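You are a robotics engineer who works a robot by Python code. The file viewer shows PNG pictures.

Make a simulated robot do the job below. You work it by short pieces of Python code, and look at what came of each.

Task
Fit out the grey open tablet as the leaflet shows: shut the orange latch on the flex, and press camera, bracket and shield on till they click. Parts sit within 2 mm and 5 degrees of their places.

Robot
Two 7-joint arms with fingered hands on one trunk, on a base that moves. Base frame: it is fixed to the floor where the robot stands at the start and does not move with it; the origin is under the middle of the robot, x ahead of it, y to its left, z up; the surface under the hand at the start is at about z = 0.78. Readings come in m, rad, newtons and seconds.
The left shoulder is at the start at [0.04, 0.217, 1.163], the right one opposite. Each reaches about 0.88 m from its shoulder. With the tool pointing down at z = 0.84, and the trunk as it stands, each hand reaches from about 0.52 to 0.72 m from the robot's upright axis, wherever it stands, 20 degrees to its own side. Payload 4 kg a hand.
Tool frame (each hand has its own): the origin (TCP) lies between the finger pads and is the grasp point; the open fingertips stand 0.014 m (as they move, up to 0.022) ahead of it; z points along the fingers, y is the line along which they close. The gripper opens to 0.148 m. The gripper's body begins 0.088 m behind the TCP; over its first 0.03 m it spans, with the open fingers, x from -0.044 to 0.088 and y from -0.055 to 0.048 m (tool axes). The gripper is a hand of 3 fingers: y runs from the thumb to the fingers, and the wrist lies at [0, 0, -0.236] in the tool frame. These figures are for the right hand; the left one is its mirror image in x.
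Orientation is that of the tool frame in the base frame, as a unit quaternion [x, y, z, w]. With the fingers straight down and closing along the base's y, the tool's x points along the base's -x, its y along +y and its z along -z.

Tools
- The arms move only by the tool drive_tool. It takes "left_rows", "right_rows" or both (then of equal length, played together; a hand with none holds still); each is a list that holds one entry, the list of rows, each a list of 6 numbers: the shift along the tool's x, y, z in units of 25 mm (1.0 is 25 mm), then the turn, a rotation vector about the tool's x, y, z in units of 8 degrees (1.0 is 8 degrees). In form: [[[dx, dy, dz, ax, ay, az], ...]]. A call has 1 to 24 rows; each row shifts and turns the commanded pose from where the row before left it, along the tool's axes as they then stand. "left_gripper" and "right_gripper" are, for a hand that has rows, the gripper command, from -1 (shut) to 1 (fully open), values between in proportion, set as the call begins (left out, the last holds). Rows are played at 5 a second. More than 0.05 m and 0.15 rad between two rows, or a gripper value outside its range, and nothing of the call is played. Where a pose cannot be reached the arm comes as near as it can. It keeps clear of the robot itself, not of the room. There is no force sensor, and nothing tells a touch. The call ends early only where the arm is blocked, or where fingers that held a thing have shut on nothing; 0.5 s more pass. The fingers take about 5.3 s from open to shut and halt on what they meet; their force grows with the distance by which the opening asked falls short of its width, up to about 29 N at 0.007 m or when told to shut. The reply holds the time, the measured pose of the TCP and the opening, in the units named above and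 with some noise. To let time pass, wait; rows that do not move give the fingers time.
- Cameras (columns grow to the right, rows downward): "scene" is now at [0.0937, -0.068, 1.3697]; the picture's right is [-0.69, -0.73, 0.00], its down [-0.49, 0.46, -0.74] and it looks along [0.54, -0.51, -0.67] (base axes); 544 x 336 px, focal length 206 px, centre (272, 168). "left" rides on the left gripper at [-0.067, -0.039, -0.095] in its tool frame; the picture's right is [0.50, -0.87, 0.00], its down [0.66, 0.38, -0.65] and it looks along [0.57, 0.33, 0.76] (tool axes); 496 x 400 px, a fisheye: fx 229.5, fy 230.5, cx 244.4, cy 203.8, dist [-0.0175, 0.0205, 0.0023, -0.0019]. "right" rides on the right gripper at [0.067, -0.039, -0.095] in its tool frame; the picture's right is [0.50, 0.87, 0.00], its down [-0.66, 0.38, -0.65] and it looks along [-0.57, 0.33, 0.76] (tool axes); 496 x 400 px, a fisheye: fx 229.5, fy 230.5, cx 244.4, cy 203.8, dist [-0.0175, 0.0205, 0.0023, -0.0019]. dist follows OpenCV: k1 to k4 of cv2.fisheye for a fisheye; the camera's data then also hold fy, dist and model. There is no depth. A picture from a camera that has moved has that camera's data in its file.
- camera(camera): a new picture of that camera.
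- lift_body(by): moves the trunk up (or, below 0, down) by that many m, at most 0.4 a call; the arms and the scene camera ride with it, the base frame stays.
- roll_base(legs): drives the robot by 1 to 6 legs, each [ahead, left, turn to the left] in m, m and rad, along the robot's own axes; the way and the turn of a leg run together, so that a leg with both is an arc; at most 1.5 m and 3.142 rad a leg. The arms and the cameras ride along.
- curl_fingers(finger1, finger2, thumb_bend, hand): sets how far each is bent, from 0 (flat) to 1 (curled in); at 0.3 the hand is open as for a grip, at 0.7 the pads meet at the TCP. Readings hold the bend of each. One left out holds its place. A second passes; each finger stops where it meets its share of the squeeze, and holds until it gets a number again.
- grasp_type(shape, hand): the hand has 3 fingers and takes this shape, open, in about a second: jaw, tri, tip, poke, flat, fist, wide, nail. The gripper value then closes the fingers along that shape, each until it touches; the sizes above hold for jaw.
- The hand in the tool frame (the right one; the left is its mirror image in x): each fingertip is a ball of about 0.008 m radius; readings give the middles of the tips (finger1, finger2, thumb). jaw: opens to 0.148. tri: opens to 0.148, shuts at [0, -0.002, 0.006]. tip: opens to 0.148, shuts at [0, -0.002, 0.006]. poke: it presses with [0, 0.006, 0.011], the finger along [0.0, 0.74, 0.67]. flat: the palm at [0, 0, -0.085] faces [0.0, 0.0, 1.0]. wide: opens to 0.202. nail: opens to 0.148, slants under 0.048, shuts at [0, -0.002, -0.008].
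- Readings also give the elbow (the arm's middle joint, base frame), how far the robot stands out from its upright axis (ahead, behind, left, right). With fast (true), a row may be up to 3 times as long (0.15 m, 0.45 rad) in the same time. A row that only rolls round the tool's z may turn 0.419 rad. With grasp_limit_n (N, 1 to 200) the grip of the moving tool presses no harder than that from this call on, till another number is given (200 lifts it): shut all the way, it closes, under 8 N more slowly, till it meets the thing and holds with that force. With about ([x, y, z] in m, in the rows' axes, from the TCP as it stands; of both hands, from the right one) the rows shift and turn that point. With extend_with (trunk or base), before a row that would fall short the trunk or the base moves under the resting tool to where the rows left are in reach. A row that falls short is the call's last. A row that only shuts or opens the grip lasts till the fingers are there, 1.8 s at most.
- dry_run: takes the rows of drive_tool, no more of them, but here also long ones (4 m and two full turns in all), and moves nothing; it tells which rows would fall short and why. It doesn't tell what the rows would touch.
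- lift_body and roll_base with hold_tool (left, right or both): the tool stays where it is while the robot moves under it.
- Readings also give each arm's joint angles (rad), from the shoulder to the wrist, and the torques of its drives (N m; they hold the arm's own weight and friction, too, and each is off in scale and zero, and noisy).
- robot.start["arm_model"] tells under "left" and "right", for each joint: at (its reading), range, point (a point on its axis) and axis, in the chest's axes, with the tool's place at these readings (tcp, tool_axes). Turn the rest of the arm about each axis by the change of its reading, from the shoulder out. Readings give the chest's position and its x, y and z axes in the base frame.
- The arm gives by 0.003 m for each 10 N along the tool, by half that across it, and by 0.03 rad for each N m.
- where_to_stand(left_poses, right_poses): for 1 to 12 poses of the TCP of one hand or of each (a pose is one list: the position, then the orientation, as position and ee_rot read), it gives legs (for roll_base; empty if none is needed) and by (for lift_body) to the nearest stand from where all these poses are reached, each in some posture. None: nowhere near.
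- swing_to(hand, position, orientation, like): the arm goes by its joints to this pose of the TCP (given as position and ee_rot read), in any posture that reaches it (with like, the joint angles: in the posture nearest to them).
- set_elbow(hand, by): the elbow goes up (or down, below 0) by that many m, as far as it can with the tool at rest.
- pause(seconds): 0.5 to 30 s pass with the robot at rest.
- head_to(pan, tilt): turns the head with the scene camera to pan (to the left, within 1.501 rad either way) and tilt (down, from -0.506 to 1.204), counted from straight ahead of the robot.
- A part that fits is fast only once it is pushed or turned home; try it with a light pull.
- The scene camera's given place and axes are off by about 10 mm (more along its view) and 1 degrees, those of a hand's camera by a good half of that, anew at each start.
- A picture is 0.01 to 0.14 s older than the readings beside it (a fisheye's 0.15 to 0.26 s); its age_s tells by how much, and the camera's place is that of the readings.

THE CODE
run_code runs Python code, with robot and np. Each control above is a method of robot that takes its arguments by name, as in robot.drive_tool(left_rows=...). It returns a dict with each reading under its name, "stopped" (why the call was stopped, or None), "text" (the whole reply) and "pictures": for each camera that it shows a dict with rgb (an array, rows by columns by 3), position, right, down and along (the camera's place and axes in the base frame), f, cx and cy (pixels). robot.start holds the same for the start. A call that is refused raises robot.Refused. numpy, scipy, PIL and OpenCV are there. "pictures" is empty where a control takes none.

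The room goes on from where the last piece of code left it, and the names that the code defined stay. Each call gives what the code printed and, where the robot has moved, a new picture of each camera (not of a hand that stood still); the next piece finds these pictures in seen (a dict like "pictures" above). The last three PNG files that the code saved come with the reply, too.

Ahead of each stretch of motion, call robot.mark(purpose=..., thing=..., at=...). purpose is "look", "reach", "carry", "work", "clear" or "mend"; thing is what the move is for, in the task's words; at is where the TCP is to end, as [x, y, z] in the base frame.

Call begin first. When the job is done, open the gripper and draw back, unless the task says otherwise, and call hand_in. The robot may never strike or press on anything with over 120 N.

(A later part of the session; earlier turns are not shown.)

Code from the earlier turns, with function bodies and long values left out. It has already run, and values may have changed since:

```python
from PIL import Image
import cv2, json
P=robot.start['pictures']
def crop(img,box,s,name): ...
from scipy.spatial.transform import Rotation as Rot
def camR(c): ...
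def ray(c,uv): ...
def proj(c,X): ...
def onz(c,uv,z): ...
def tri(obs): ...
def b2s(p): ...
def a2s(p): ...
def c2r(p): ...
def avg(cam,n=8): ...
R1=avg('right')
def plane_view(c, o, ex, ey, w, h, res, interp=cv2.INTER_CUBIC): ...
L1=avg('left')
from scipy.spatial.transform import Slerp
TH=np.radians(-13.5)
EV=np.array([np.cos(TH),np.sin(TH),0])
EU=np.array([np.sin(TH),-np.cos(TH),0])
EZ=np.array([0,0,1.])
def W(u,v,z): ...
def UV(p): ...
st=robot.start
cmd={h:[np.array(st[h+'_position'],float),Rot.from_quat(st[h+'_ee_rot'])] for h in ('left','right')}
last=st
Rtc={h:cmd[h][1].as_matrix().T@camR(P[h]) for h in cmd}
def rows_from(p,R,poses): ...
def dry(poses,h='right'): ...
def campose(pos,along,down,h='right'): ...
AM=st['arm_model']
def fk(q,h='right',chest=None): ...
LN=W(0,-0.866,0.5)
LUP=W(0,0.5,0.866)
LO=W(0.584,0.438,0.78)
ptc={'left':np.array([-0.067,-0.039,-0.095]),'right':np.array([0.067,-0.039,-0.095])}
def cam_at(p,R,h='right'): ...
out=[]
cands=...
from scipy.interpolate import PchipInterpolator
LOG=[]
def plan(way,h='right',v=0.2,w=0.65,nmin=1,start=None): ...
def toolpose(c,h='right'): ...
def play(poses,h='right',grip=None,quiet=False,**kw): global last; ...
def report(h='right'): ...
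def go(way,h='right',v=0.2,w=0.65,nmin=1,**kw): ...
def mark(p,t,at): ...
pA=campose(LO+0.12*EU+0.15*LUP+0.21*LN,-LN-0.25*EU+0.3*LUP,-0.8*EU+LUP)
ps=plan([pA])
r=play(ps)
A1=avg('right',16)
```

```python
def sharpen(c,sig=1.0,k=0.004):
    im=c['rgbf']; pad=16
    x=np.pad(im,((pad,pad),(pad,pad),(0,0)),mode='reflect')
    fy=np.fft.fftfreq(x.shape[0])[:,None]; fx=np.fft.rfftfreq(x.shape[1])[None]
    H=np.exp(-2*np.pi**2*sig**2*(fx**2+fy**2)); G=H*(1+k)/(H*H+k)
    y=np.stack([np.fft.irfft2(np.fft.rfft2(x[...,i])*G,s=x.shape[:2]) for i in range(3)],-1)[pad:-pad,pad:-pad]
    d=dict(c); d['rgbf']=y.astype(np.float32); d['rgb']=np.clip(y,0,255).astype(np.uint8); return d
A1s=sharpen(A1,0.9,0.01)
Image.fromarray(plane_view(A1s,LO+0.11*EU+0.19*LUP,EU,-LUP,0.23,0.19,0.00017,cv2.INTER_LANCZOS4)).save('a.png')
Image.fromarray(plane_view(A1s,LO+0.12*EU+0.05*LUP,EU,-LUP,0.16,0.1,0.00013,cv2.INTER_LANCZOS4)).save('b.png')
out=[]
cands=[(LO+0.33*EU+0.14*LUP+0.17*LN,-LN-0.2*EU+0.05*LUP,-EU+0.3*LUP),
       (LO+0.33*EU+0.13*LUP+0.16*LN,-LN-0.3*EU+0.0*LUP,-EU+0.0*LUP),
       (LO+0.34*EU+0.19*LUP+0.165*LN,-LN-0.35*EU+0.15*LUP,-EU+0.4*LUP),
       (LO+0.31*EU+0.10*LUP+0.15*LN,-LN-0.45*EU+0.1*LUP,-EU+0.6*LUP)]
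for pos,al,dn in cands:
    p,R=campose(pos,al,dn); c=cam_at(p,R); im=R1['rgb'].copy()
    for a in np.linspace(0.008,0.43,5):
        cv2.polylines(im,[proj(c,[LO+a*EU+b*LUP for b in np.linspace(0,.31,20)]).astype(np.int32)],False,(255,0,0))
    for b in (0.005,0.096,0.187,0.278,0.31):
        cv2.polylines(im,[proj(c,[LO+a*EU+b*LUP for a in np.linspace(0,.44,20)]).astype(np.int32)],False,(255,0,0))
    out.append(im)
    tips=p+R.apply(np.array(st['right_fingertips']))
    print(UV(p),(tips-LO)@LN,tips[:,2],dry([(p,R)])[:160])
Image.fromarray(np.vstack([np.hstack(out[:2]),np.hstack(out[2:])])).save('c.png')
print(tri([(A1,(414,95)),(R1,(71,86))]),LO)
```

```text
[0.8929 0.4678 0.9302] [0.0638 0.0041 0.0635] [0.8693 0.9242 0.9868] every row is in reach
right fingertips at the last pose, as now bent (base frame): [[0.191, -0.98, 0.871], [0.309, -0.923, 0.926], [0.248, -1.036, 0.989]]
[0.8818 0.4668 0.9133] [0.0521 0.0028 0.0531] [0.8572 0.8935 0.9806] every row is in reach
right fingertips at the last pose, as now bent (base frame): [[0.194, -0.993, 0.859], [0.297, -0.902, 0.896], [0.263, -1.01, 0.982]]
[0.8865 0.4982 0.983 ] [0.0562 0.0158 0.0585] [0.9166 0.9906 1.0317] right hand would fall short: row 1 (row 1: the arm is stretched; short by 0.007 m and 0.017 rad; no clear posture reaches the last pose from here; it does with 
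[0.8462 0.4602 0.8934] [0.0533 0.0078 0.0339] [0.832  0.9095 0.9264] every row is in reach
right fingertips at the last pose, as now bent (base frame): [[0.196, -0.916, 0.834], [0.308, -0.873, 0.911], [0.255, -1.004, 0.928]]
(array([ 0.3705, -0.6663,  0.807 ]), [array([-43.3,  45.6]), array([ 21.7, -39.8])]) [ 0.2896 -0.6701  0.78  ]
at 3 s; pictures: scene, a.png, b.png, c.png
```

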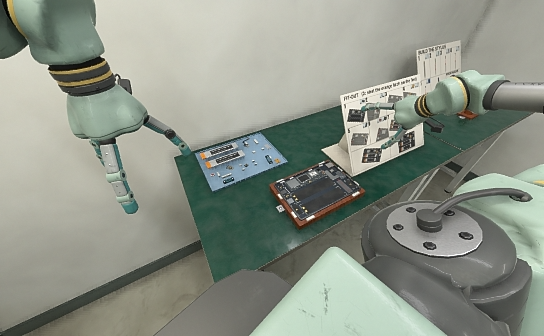

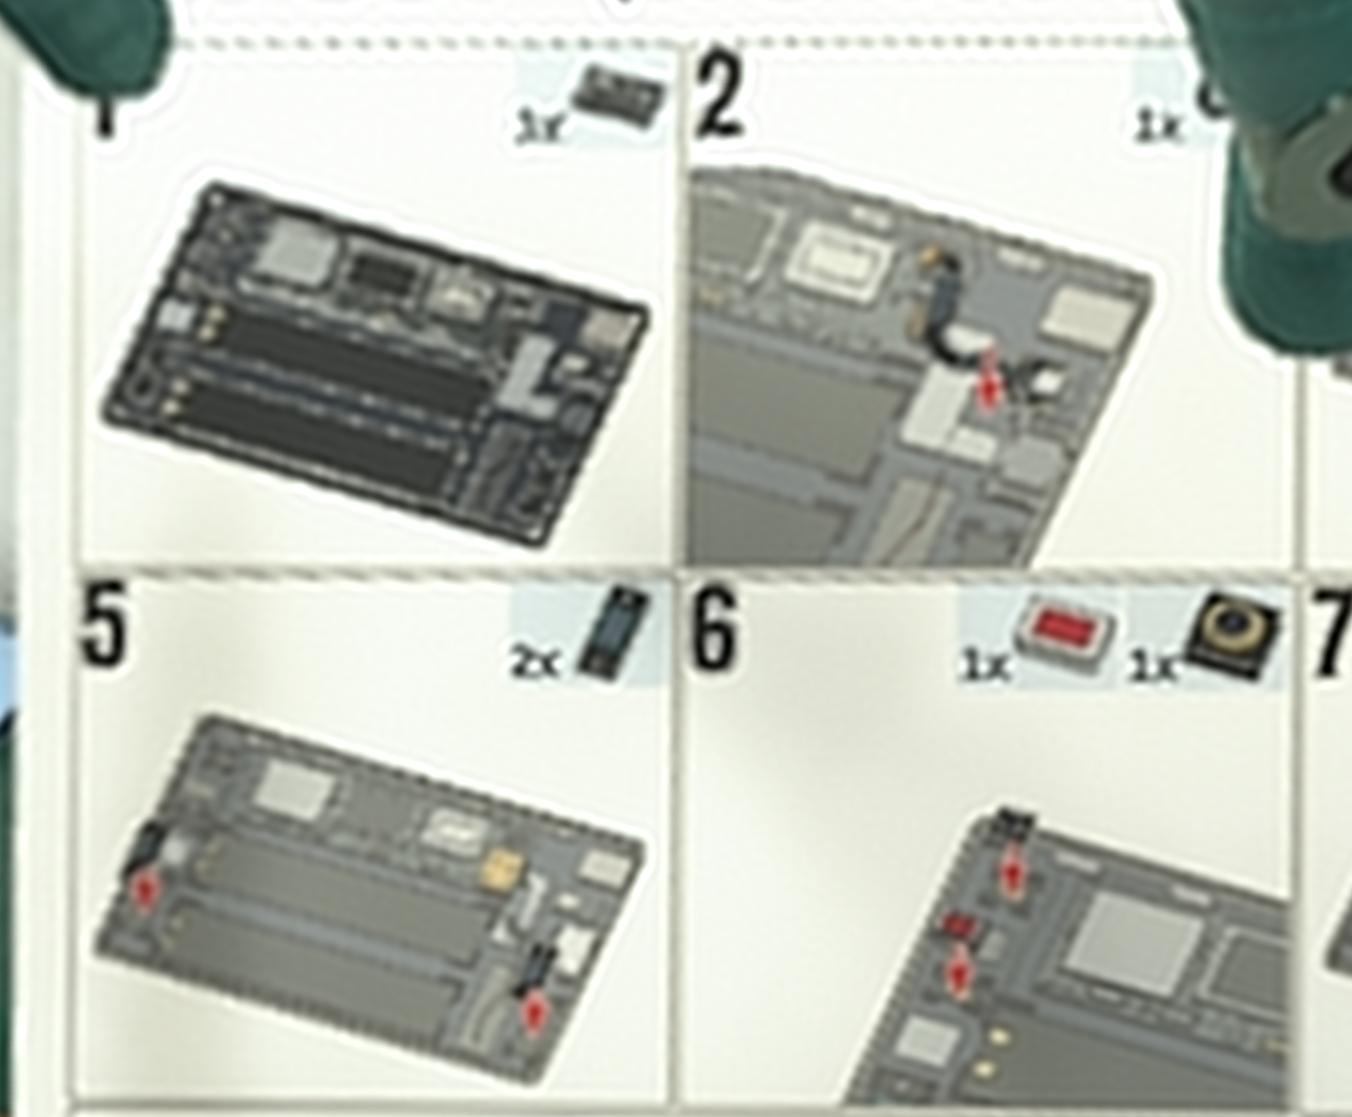

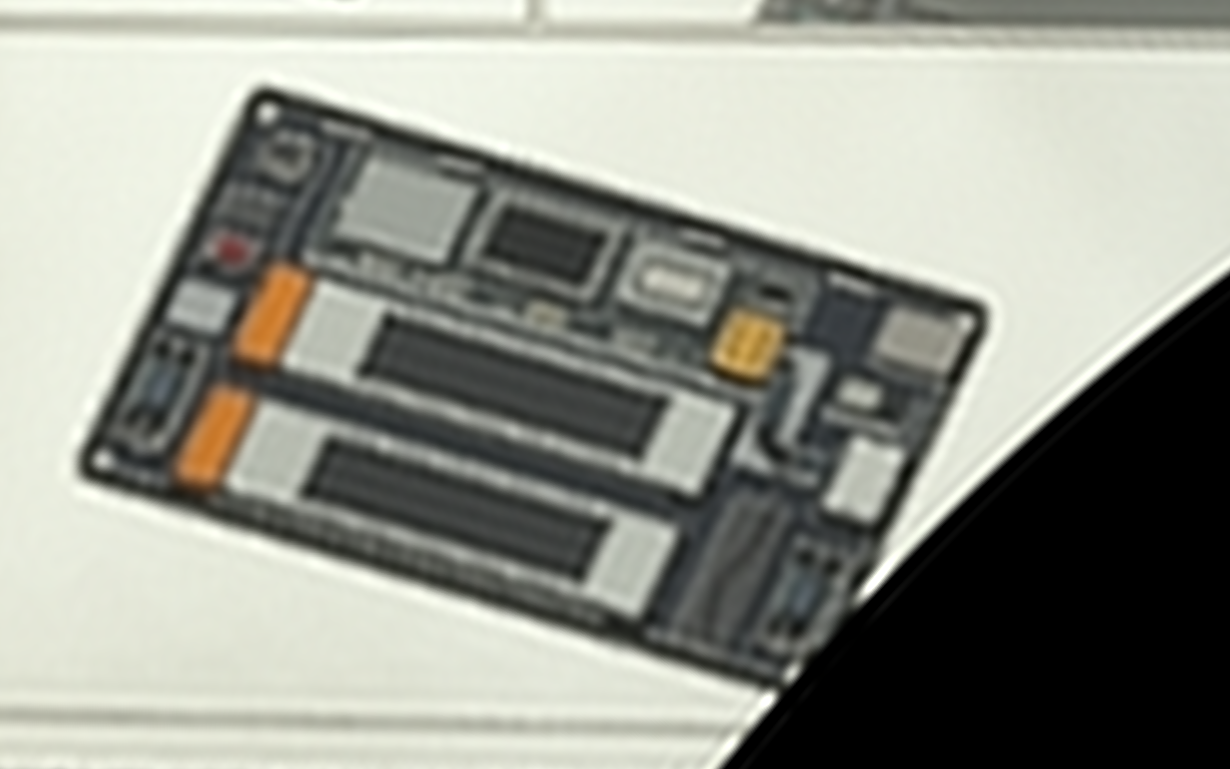

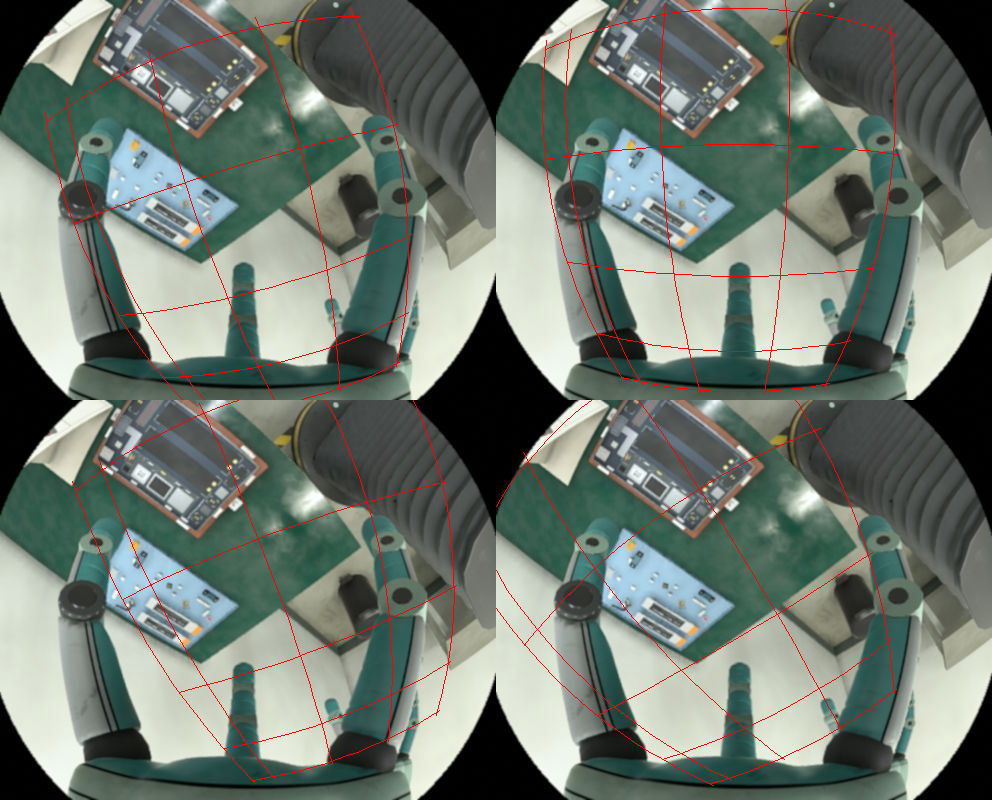

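```python
X,res=tri([(A1,(414,95)),(R1,(112.4,5.7))]); print(X,res,(X-LO)@LN)
pB=campose(LO+0.34*EU+0.14*LUP+0.175*LN,-LN-0.42*EU+0.03*LUP,-EU+0.1*LUP)
ps=plan([pB],v=0.15)
print([((p+R.apply(np.array(st['right_fingertips']))-LO)@LN).min().round(3) for p,R in ps])
t=dry(ps); print(t)
if t.startswith('every') and abs((X-LO)@LN)<0.008:
    mark('look','leaflet',pB[0]); play(ps)
    B1=avg('right',24); B1s=sharpen(B1,0.9,0.006)
    Image.fromarray(plane_view(B1s,LO+0.325*EU+0.19*LUP,EU,-LUP,0.23,0.19,0.00017,cv2.INTER_LANCZOS4)).save('a.png')
    Image.fromarray(plane_view(B1s,LO+0.325*EU+0.05*LUP,EU,-LUP,0.16,0.1,0.00012,cv2.INTER_LANCZOS4)).save('b.png')
```

```text
[ 0.2899 -0.6684  0.7814] [array([-0.3,  0.1]), array([ 0.2, -0.1])] 0.0007810483027645424
[np.float64(0.06), np.float64(0.056), np.float64(0.05), np.float64(0.045), np.float64(0.04), np.float64(0.035), np.float64(0.032), np.float64(0.03)]
every row is in reach
right fingertips at the last pose, as now bent (base frame): [[0.188, -0.983, 0.875], [0.286, -0.894, 0.927], [0.255, -1.013, 0.997]]
t 5.7 cmd [0.8794 0.4568 0.9342] err mm [-0.8 -0.9  0.6] deg [-0.2  -0.04 -0.02] open 0.1479 q [2.285, 1.815, -2.304, 0.529, -0.927, 0.808, -0.901]
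at 6 s; pictures: scene, right, a.png, b.png
```

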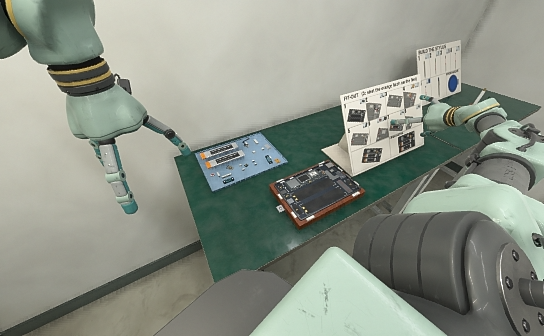

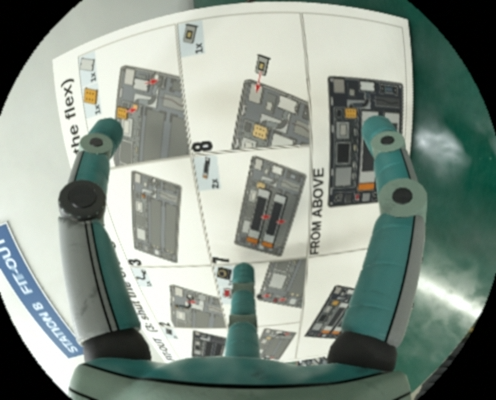

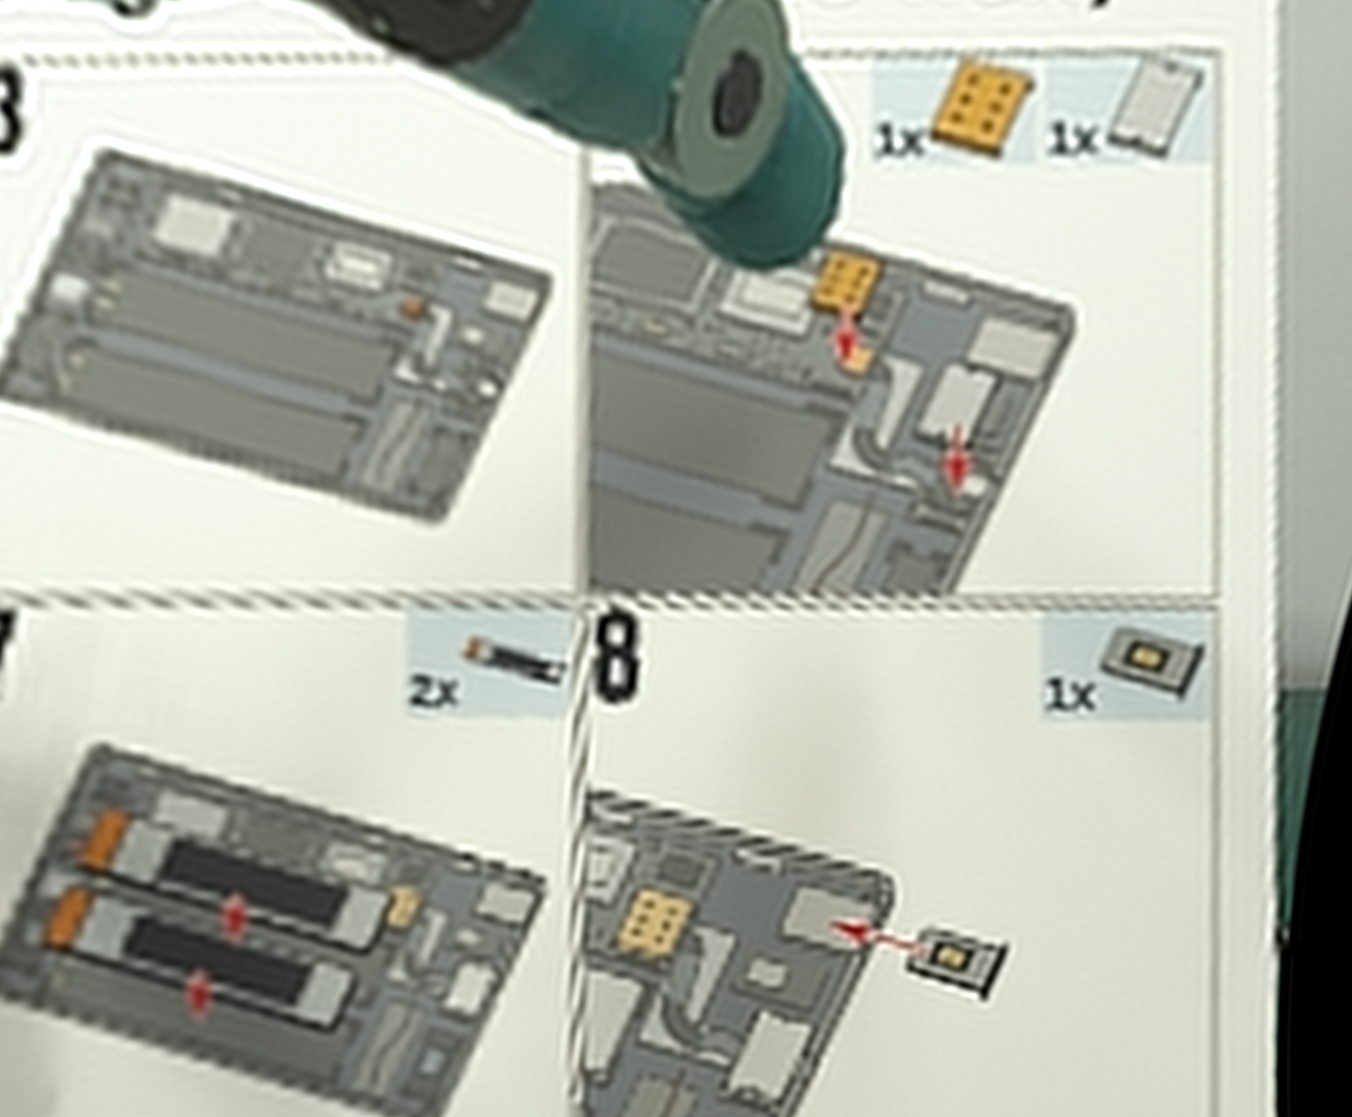

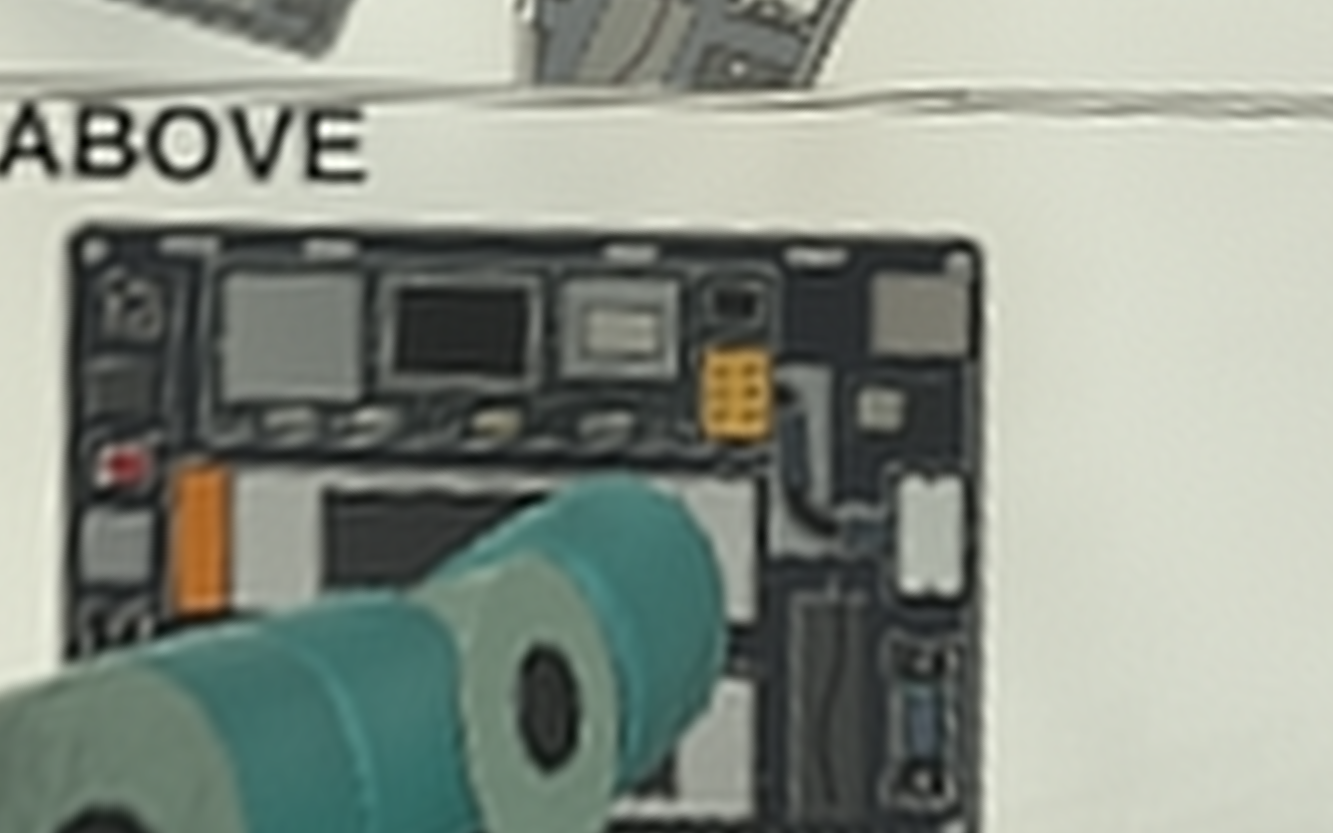

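```python
pC=campose(LO+0.175*EU+0.215*LUP+0.14*LN,-LN-0.52*EU+0.3*LUP,-EU+0.6*LUP)
ps=plan([pC],v=0.15)
print([((p+R.apply(np.array(st['right_fingertips']))-LO)@LN).min().round(3) for p,R in ps])
c=cam_at(*pC); print(proj(c,[LO+a*EU+b*LUP for a,b in [(0.165,0.23),(0.207,0.268),(0.2,0.178),(0.165,0.14),(0.29,0.235)]]))
t=dry(ps); print(t)
if t.startswith('every'):
    mark('look','leaflet',pC[0]); play(ps)
    C1=avg('right',24); C1s=sharpen(C1,0.9,0.006)
    Image.fromarray(plane_view(C1s,LO+0.168*EU+0.232*LUP,EU,-LUP,0.115,0.1,0.00009,cv2.INTER_LANCZOS4)).save('a.png')
    Image.fromarray(plane_view(C1s,LO+0.168*EU+0.14*LUP,EU,-LUP,0.115,0.1,0.00011,cv2.INTER_LANCZOS4)).save('b.png')
    Image.fromarray(plane_view(B1s,LO+0.385*EU+0.2*LUP,EU,-LUP,0.09,0.17,0.00012,cv2.INTER_LANCZOS4)).save('c.png')
```

```text
[np.float64(0.029), np.float64(0.027), np.float64(0.024), np.float64(0.021), np.float64(0.019), np.float64(0.016), np.float64(0.014), np.float64(0.014)]
[[229.0823 106.3031]
 [142.15    87.2975]
 [274.928   15.7734]
 [355.1459  43.2938]
 [119.3458 -34.2556]]
every row is in reach
right fingertips at the last pose, as now bent (base frame): [[0.31, -0.799, 0.94], [0.404, -0.751, 1.036], [0.354, -0.884, 1.045]]
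t 7.9 cmd [0.7065 0.5317 1.0088] err mm [-2.1 -0.2  2.3] deg [-0.18  0.11  0.09] open 0.1479 q [1.412, 1.922, -1.539, 1.421, -1.487, 0.592, 0.618]
at 8 s; pictures: scene, right, a.png, b.png, c.png
```

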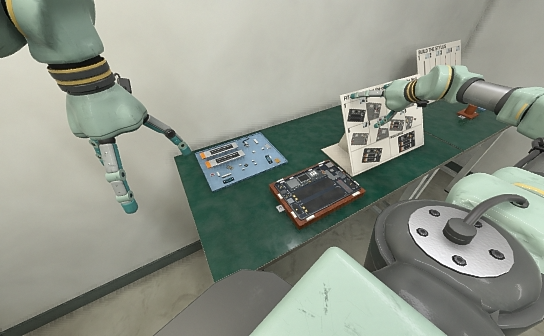

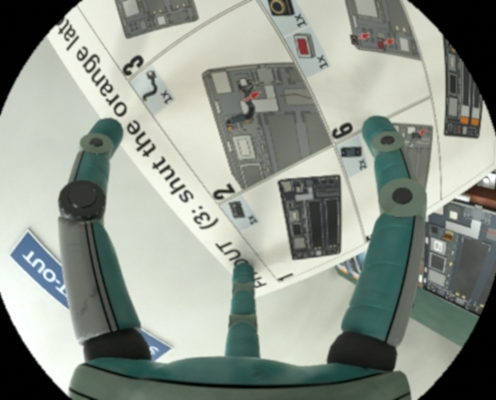

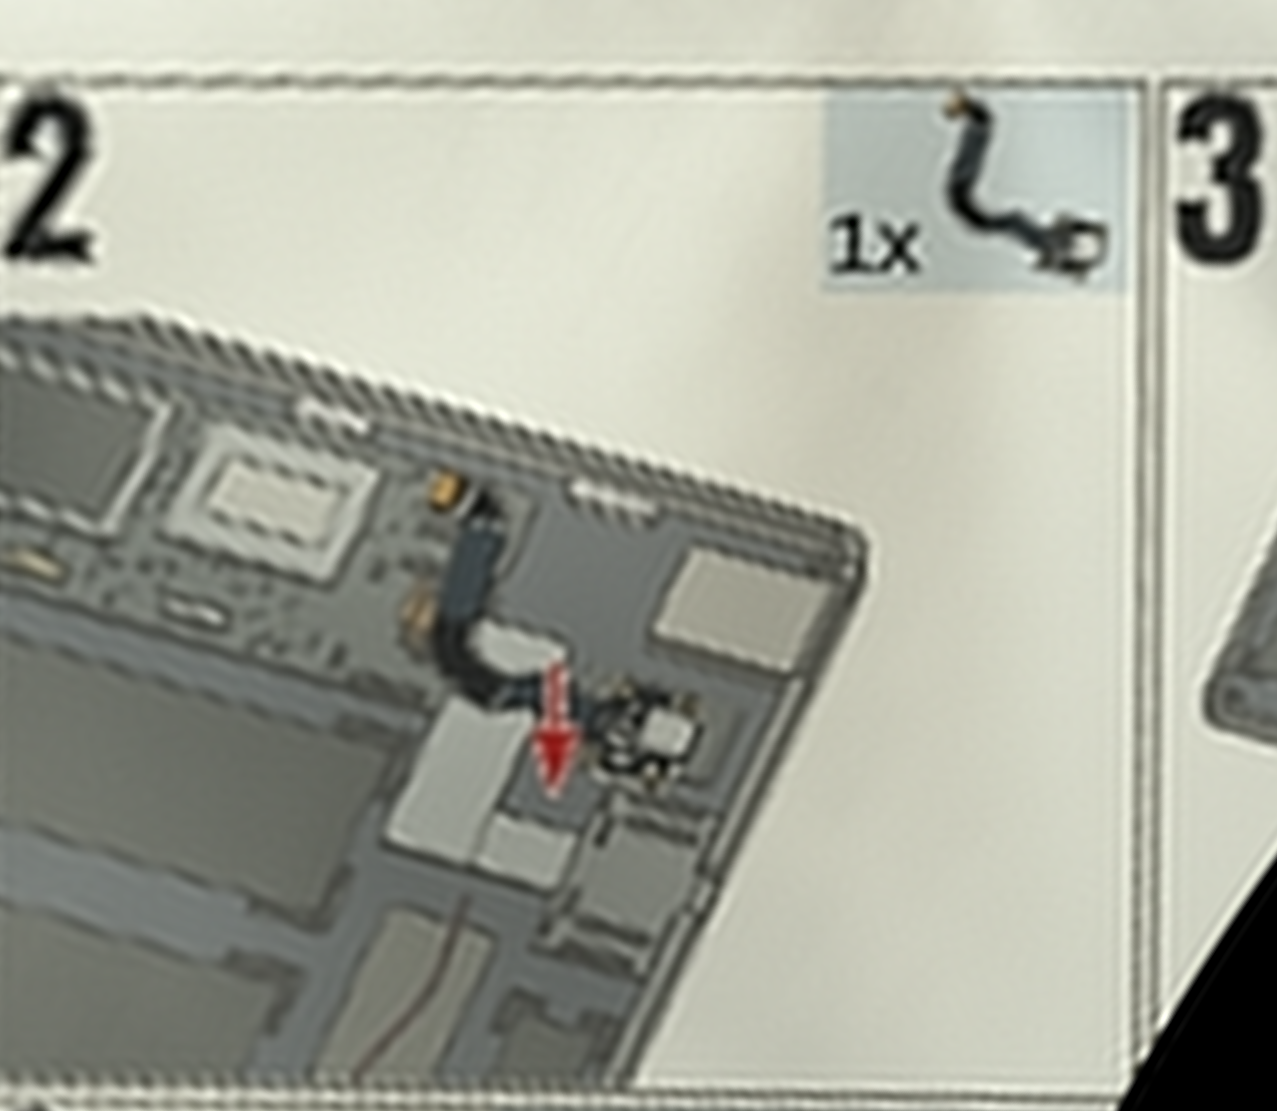

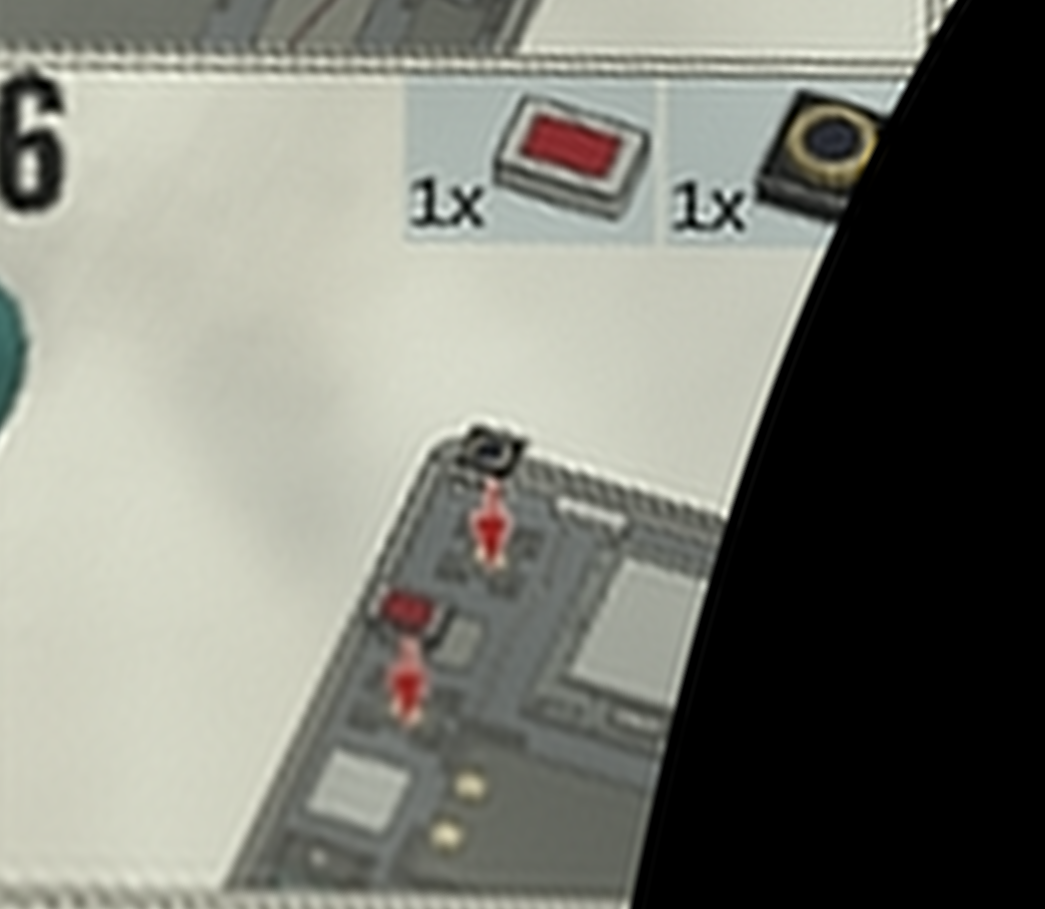

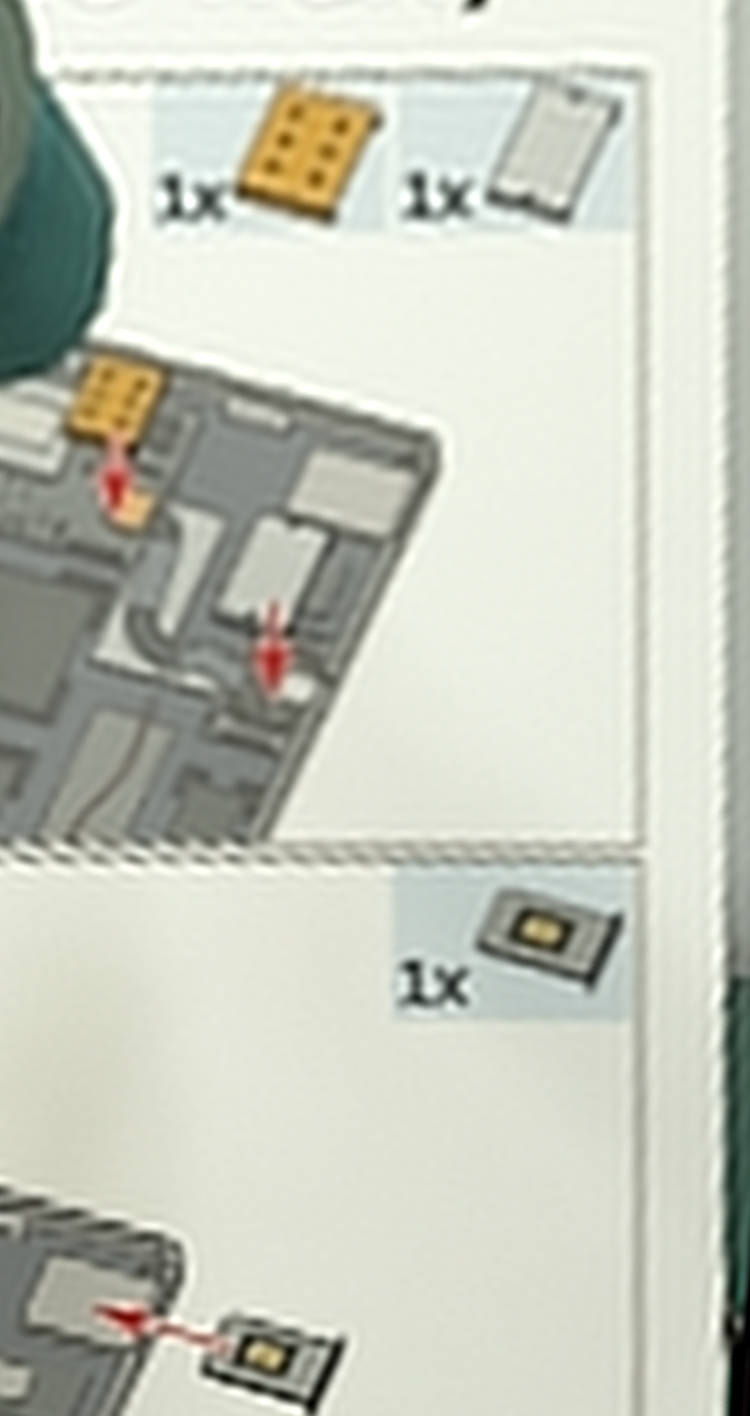

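```python
def top(c,u,v,z,w,h,res,grid=0.01,lab=True):
    im=plane_view(c,W(u,v,z),EU,-EV,w,h,res,cv2.INTER_LANCZOS4).copy()
    H,Wd=im.shape[:2]
    if grid:
        for a in np.arange(np.ceil((u-w/2)/grid),(u+w/2)/grid):
            x=int(round((a*grid-u)/res+Wd/2)); cv2.line(im,(x,0),(x,8),(255,255,0)); cv2.putText(im,'%d'%round(a*grid*1000),(x-12,20),0,.38,(255,255,0))
            for b in np.arange(np.ceil((v-h/2)/grid),(v+h/2)/grid):
                y=int(round(-(b*grid-v)/res+H/2)); cv2.circle(im,(x,y),1,(255,0,255))
        for b in np.arange(np.ceil((v-h/2)/grid),(v+h/2)/grid):
            y=int(round(-(b*grid-v)/res+H/2)); cv2.line(im,(0,y),(8,y),(255,255,0)); cv2.putText(im,'%d'%round(b*grid*1000),(10,y+4),0,.38,(255,255,0))
    return im
def save(im,n): Image.fromarray(im).save(n+'.png')
def ncc(a,b):
    a=a.astype(float).mean(-1);b=b.astype(float).mean(-1);a-=a.mean();b-=b.mean();return (a*b).sum()/np.sqrt((a*a).sum()*(b*b).sum())
for z in np.arange(0.79,0.83,0.004):
    a=top(R1,0.33,0.45,z,0.08,0.14,0.001,0);b=top(L1,0.33,0.45,z,0.11,0.17,0.001,0)
    m=cv2.matchTemplate(b,a,cv2.TM_CCOEFF_NORMED); _,mx,_,loc=cv2.minMaxLoc(m); print(round(z,3),round(mx,2),np.array(loc)-15)
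R1s=sharpen(R1,0.9,0.015)
save(top(R1s,0.42,0.45,0.808,0.34,0.24,0.00028,0.02),'a')
save(top(R1s,0.25,0.755,0.785,0.36,0.28,0.0003,0.02),'b')
for (h,cm,r),c in zip(LOG,(A1,B1,C1)):
    p,R=toolpose(c); Rm=Rot.from_quat(r['right_ee_rot'])
    print(Rm.inv().apply(c['position']-r['right_position']),(R.inv()*Rm).as_rotvec(),fk(r['right_joint angles'],chest=(np.array(r['chest position']),np.array(r['chest axes']).T))[0]-p)
```

```text
0.79 0.58 [15  4]
0.794 0.8 [15  3]
0.798 0.82 [13  1]
0.802 0.79 [10  0]
0.806 0.76 [ 6 -2]
0.81 0.74 [ 3 -4]
0.814 0.71 [-1 -6]
0.818 0.69 [-4 -7]
0.822 0.66 [-8 -9]
0.826 0.63 [-11 -11]
[ 0.0678 -0.0371 -0.0941] [-0.0005  0.0006  0.0011] [-0.0036  0.0006  0.003 ]
[ 0.0661 -0.0378 -0.0944] [-0.0005  0.0065 -0.0013] [-0.0038 -0.0005  0.0036]
[ 0.0675 -0.0378 -0.0941] [-0.0011  0.0024  0.0011] [-0.0062  0.0004  0.0054]
at 8 s; pictures: a.png, b.png
```

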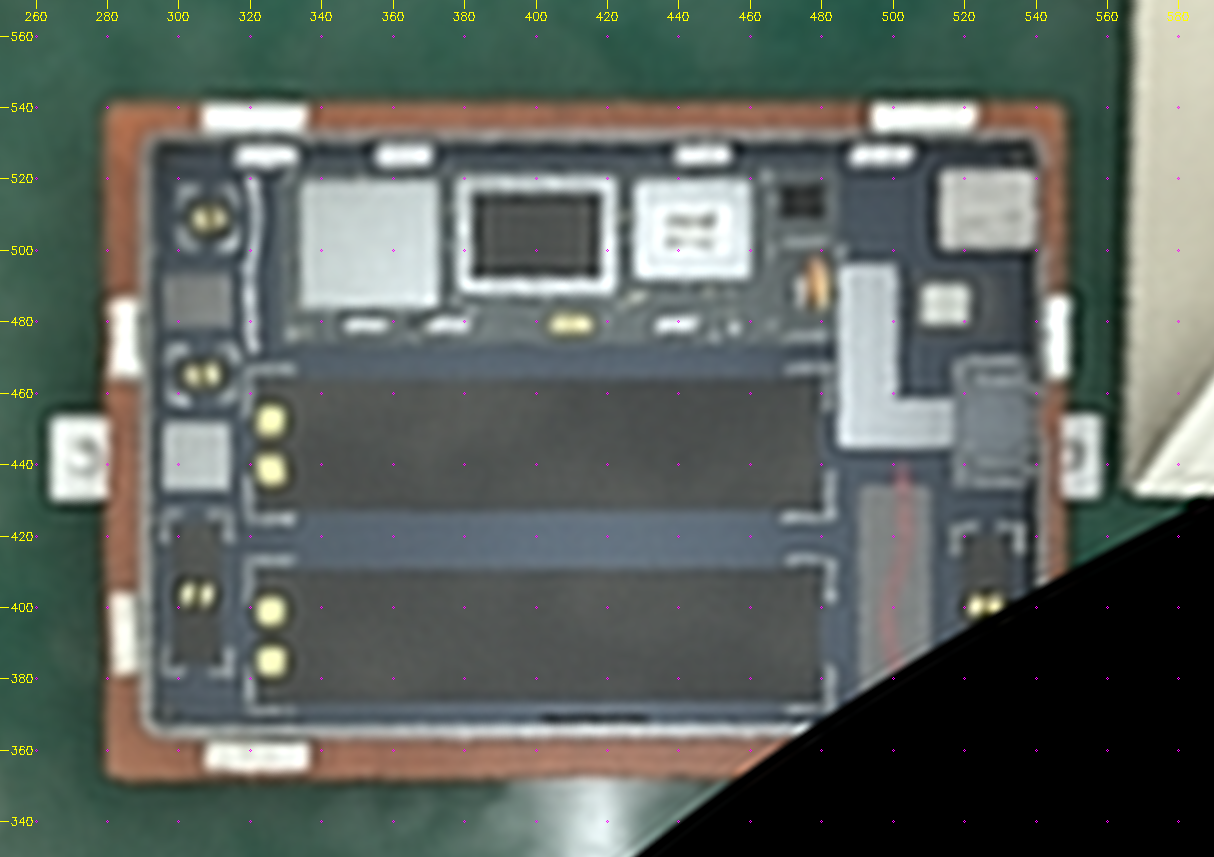

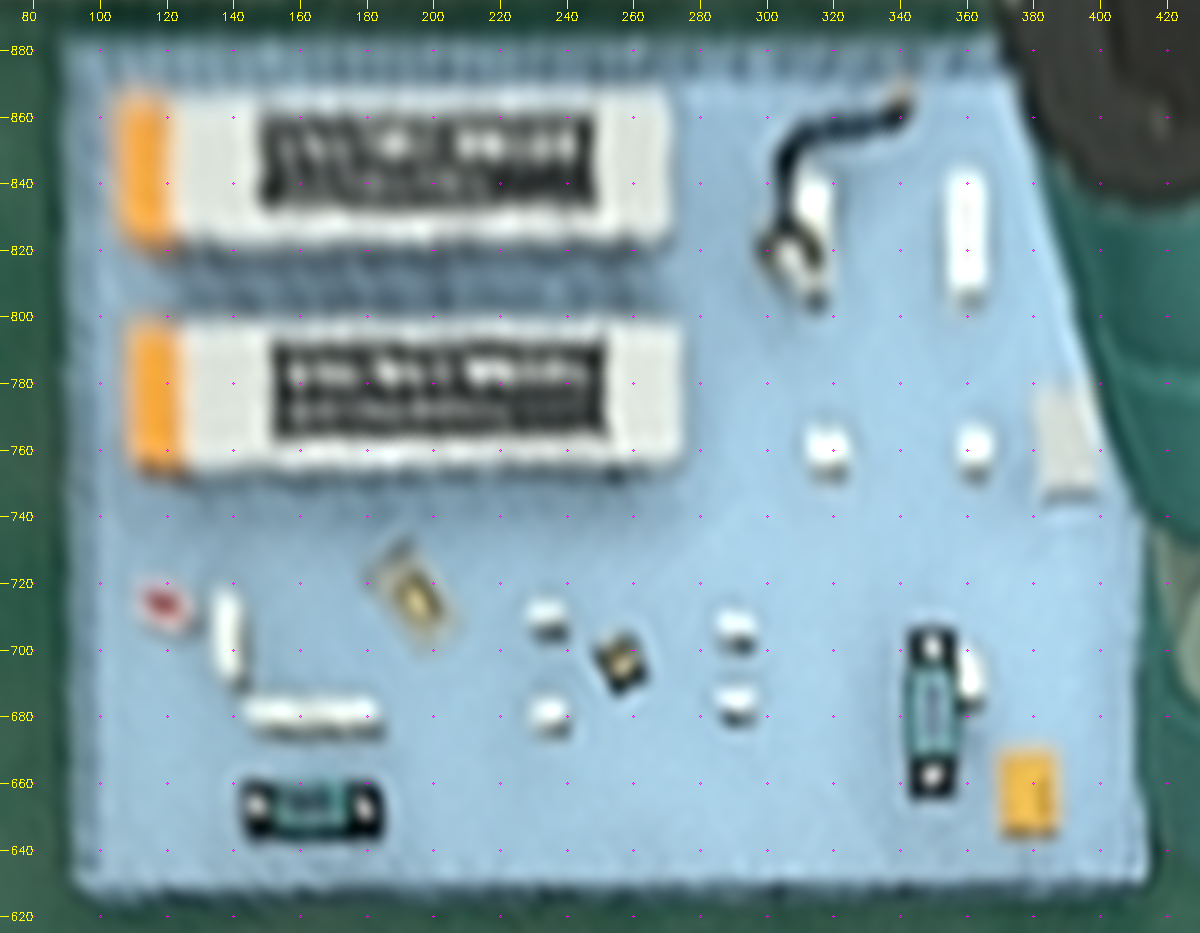

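```python
ptc['right']=np.array([0.067,-0.0376,-0.0942])
def down(psi,tilt=None):
    a=np.radians(psi); y=np.cos(a)*EV-np.sin(a)*EU; z=-EZ; x=np.cross(y,z)
    R=Rot.from_matrix(np.stack([x,y,z],1))
    if tilt is not None: R=Rot.from_rotvec(W(*np.radians(tilt)))*R
    return R
def leafclear(ps,tips=None):
    tips=np.array(last['right_fingertips']) if tips is None else tips
    pts=np.vstack([tips,tips*[1,1,0]+[0,0,-0.04],[[0.067,-0.039,-0.1],[0.085,-0.05,-0.12],[0,0,-0.12],[0,0,-0.22]]]); rad=np.r_[[0.01]*3,[0.02]*3,0.025,0.02,0.06,0.05]
    o=[]
    for p,R in ps:
        X=p+R.apply(pts)-LO; a=np.clip(X@EU,0,.44); b=np.clip(X@LUP,0,.312)
        o.append((np.linalg.norm(X-a[:,None]*EU-b[:,None]*LUP,axis=1)-rad).min())
    return np.round(o,3)
def quat(R): return [float(x) for x in R.as_quat()]
def pose7(p,R): return [float(x) for x in p]+quat(R)
tg=(W(0.475,0.47,0.86),down(60))
ps=plan([(W(0.56,0.46,0.955),Slerp([0,1],Rot.concatenate([cmd['right'][1],tg[1]]))(0.6)),tg],v=0.18)
print(leafclear(ps)); t=dry(ps); print(t)
if t.startswith('every') and leafclear(ps)[1:].min()>0.01:
    mark('look','grey open tablet',tg[0]); play(ps)
    T1=avg('right',24); T1s=sharpen(T1,0.9,0.006)
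    save(top(T1s,0.495,0.465,0.81,0.13,0.16,0.00013),'a')
```

```text
[0.008 0.014 0.017 0.019 0.028 0.041 0.055 0.065 0.053 0.049 0.049]
every row is in reach
right fingertips at the last pose, as now bent (base frame): [[0.322, -0.491, 0.855], [0.425, -0.589, 0.855], [0.289, -0.63, 0.855]]
t 10.5 cmd [0.475 0.47  0.86 ] err mm [-1.  -1.1  1.4] deg [-0.34  0.05  0.07] open 0.1479 q [0.906, 1.571, -1.108, 1.731, -2.096, 1.641, 2.0]
at 10 s; pictures: scene, right, a.png
```

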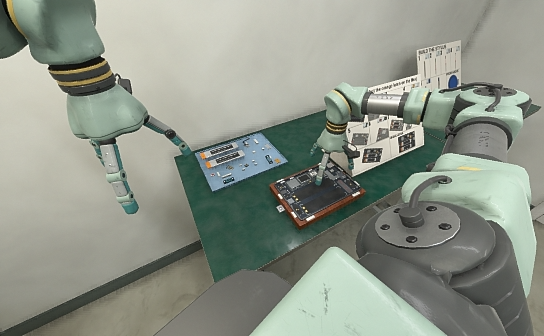

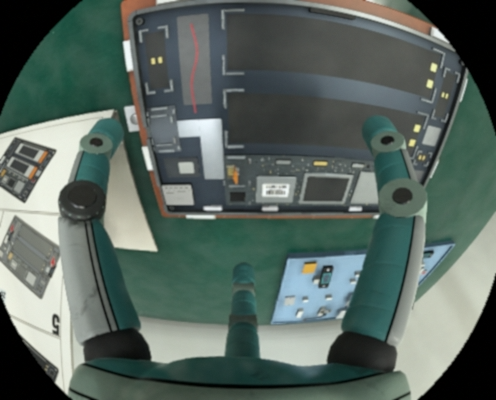

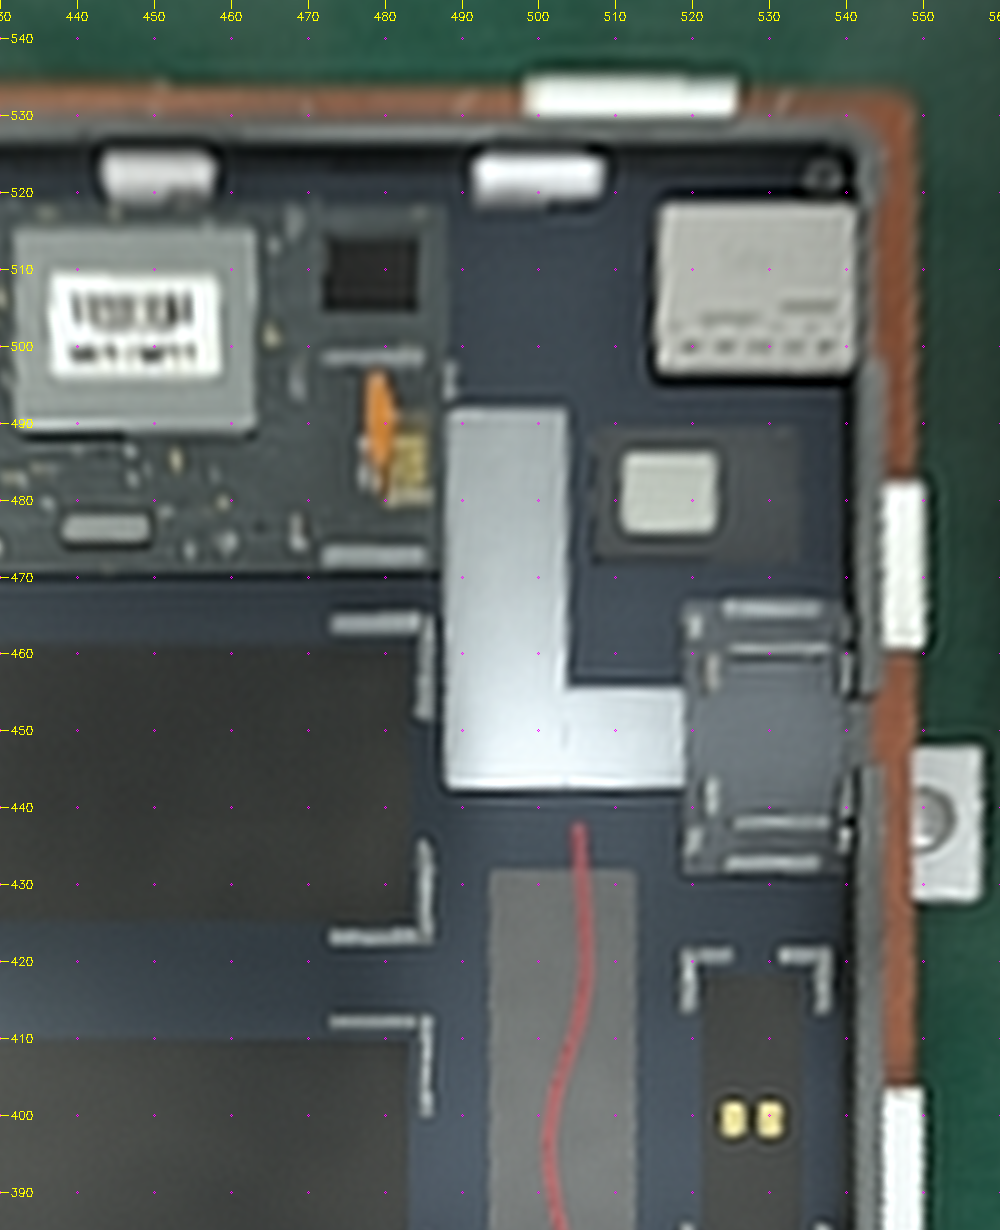

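```python
save(top(T1s,0.42,0.45,0.81,0.29,0.2,0.0002),'a')
save(top(T1s,0.30,0.755,0.785,0.26,0.28,0.00025,0.02),'b')
crop(T1s['rgb'][::-1,::-1].copy(),(496-380,400-335,496-260,400-240),10,'c.png')
for name,lst in [('port',[(0.305,0.81,0.79,psi) for psi in (0,)]+[(0.53,0.45,0.82,90)]),
                 ('port2',[(0.305,0.81,0.79,psi) for psi in (90,)]+[(0.53,0.45,0.82,180)]),
                 ('port3',[(0.305,0.81,0.79,psi) for psi in (-90,)]+[(0.53,0.45,0.82,0)]),
                 ('batt',[(0.19,0.83,0.79,0),(0.40,0.39,0.82,0)]),
                 ('all',[(0.19,0.83,0.79,0),(0.40,0.39,0.82,0),(0.305,0.81,0.79,0),(0.53,0.45,0.82,90),(0.305,0.40,0.82,90),(0.12,0.71,0.79,0)])]:
    r=robot.where_to_stand(right_poses=[pose7(W(*a[:3]),down(a[3])) for a in lst]); print(name,r['text'])
```

```text
port legs: [[0.0, -0.3, 0.0], [0.0, 0.0, 1.047]]
by: 0.0
port2 legs: [[0.0, -0.3, 0.0], [0.0, 0.0, 1.047]]
by: -0.1
port3 legs: [[0.0, -0.3, 0.0], [0.0, 0.0, 1.047]]
by: 0.0
batt legs: [[0.375, 0.225, 0.0]]
by: -0.1
all legs: [[0.525, 0.15, 0.0], [0.0, 0.0, -0.262]]
by: 0.0
at 10 s; pictures: scene, a.png, b.png, c.png
```

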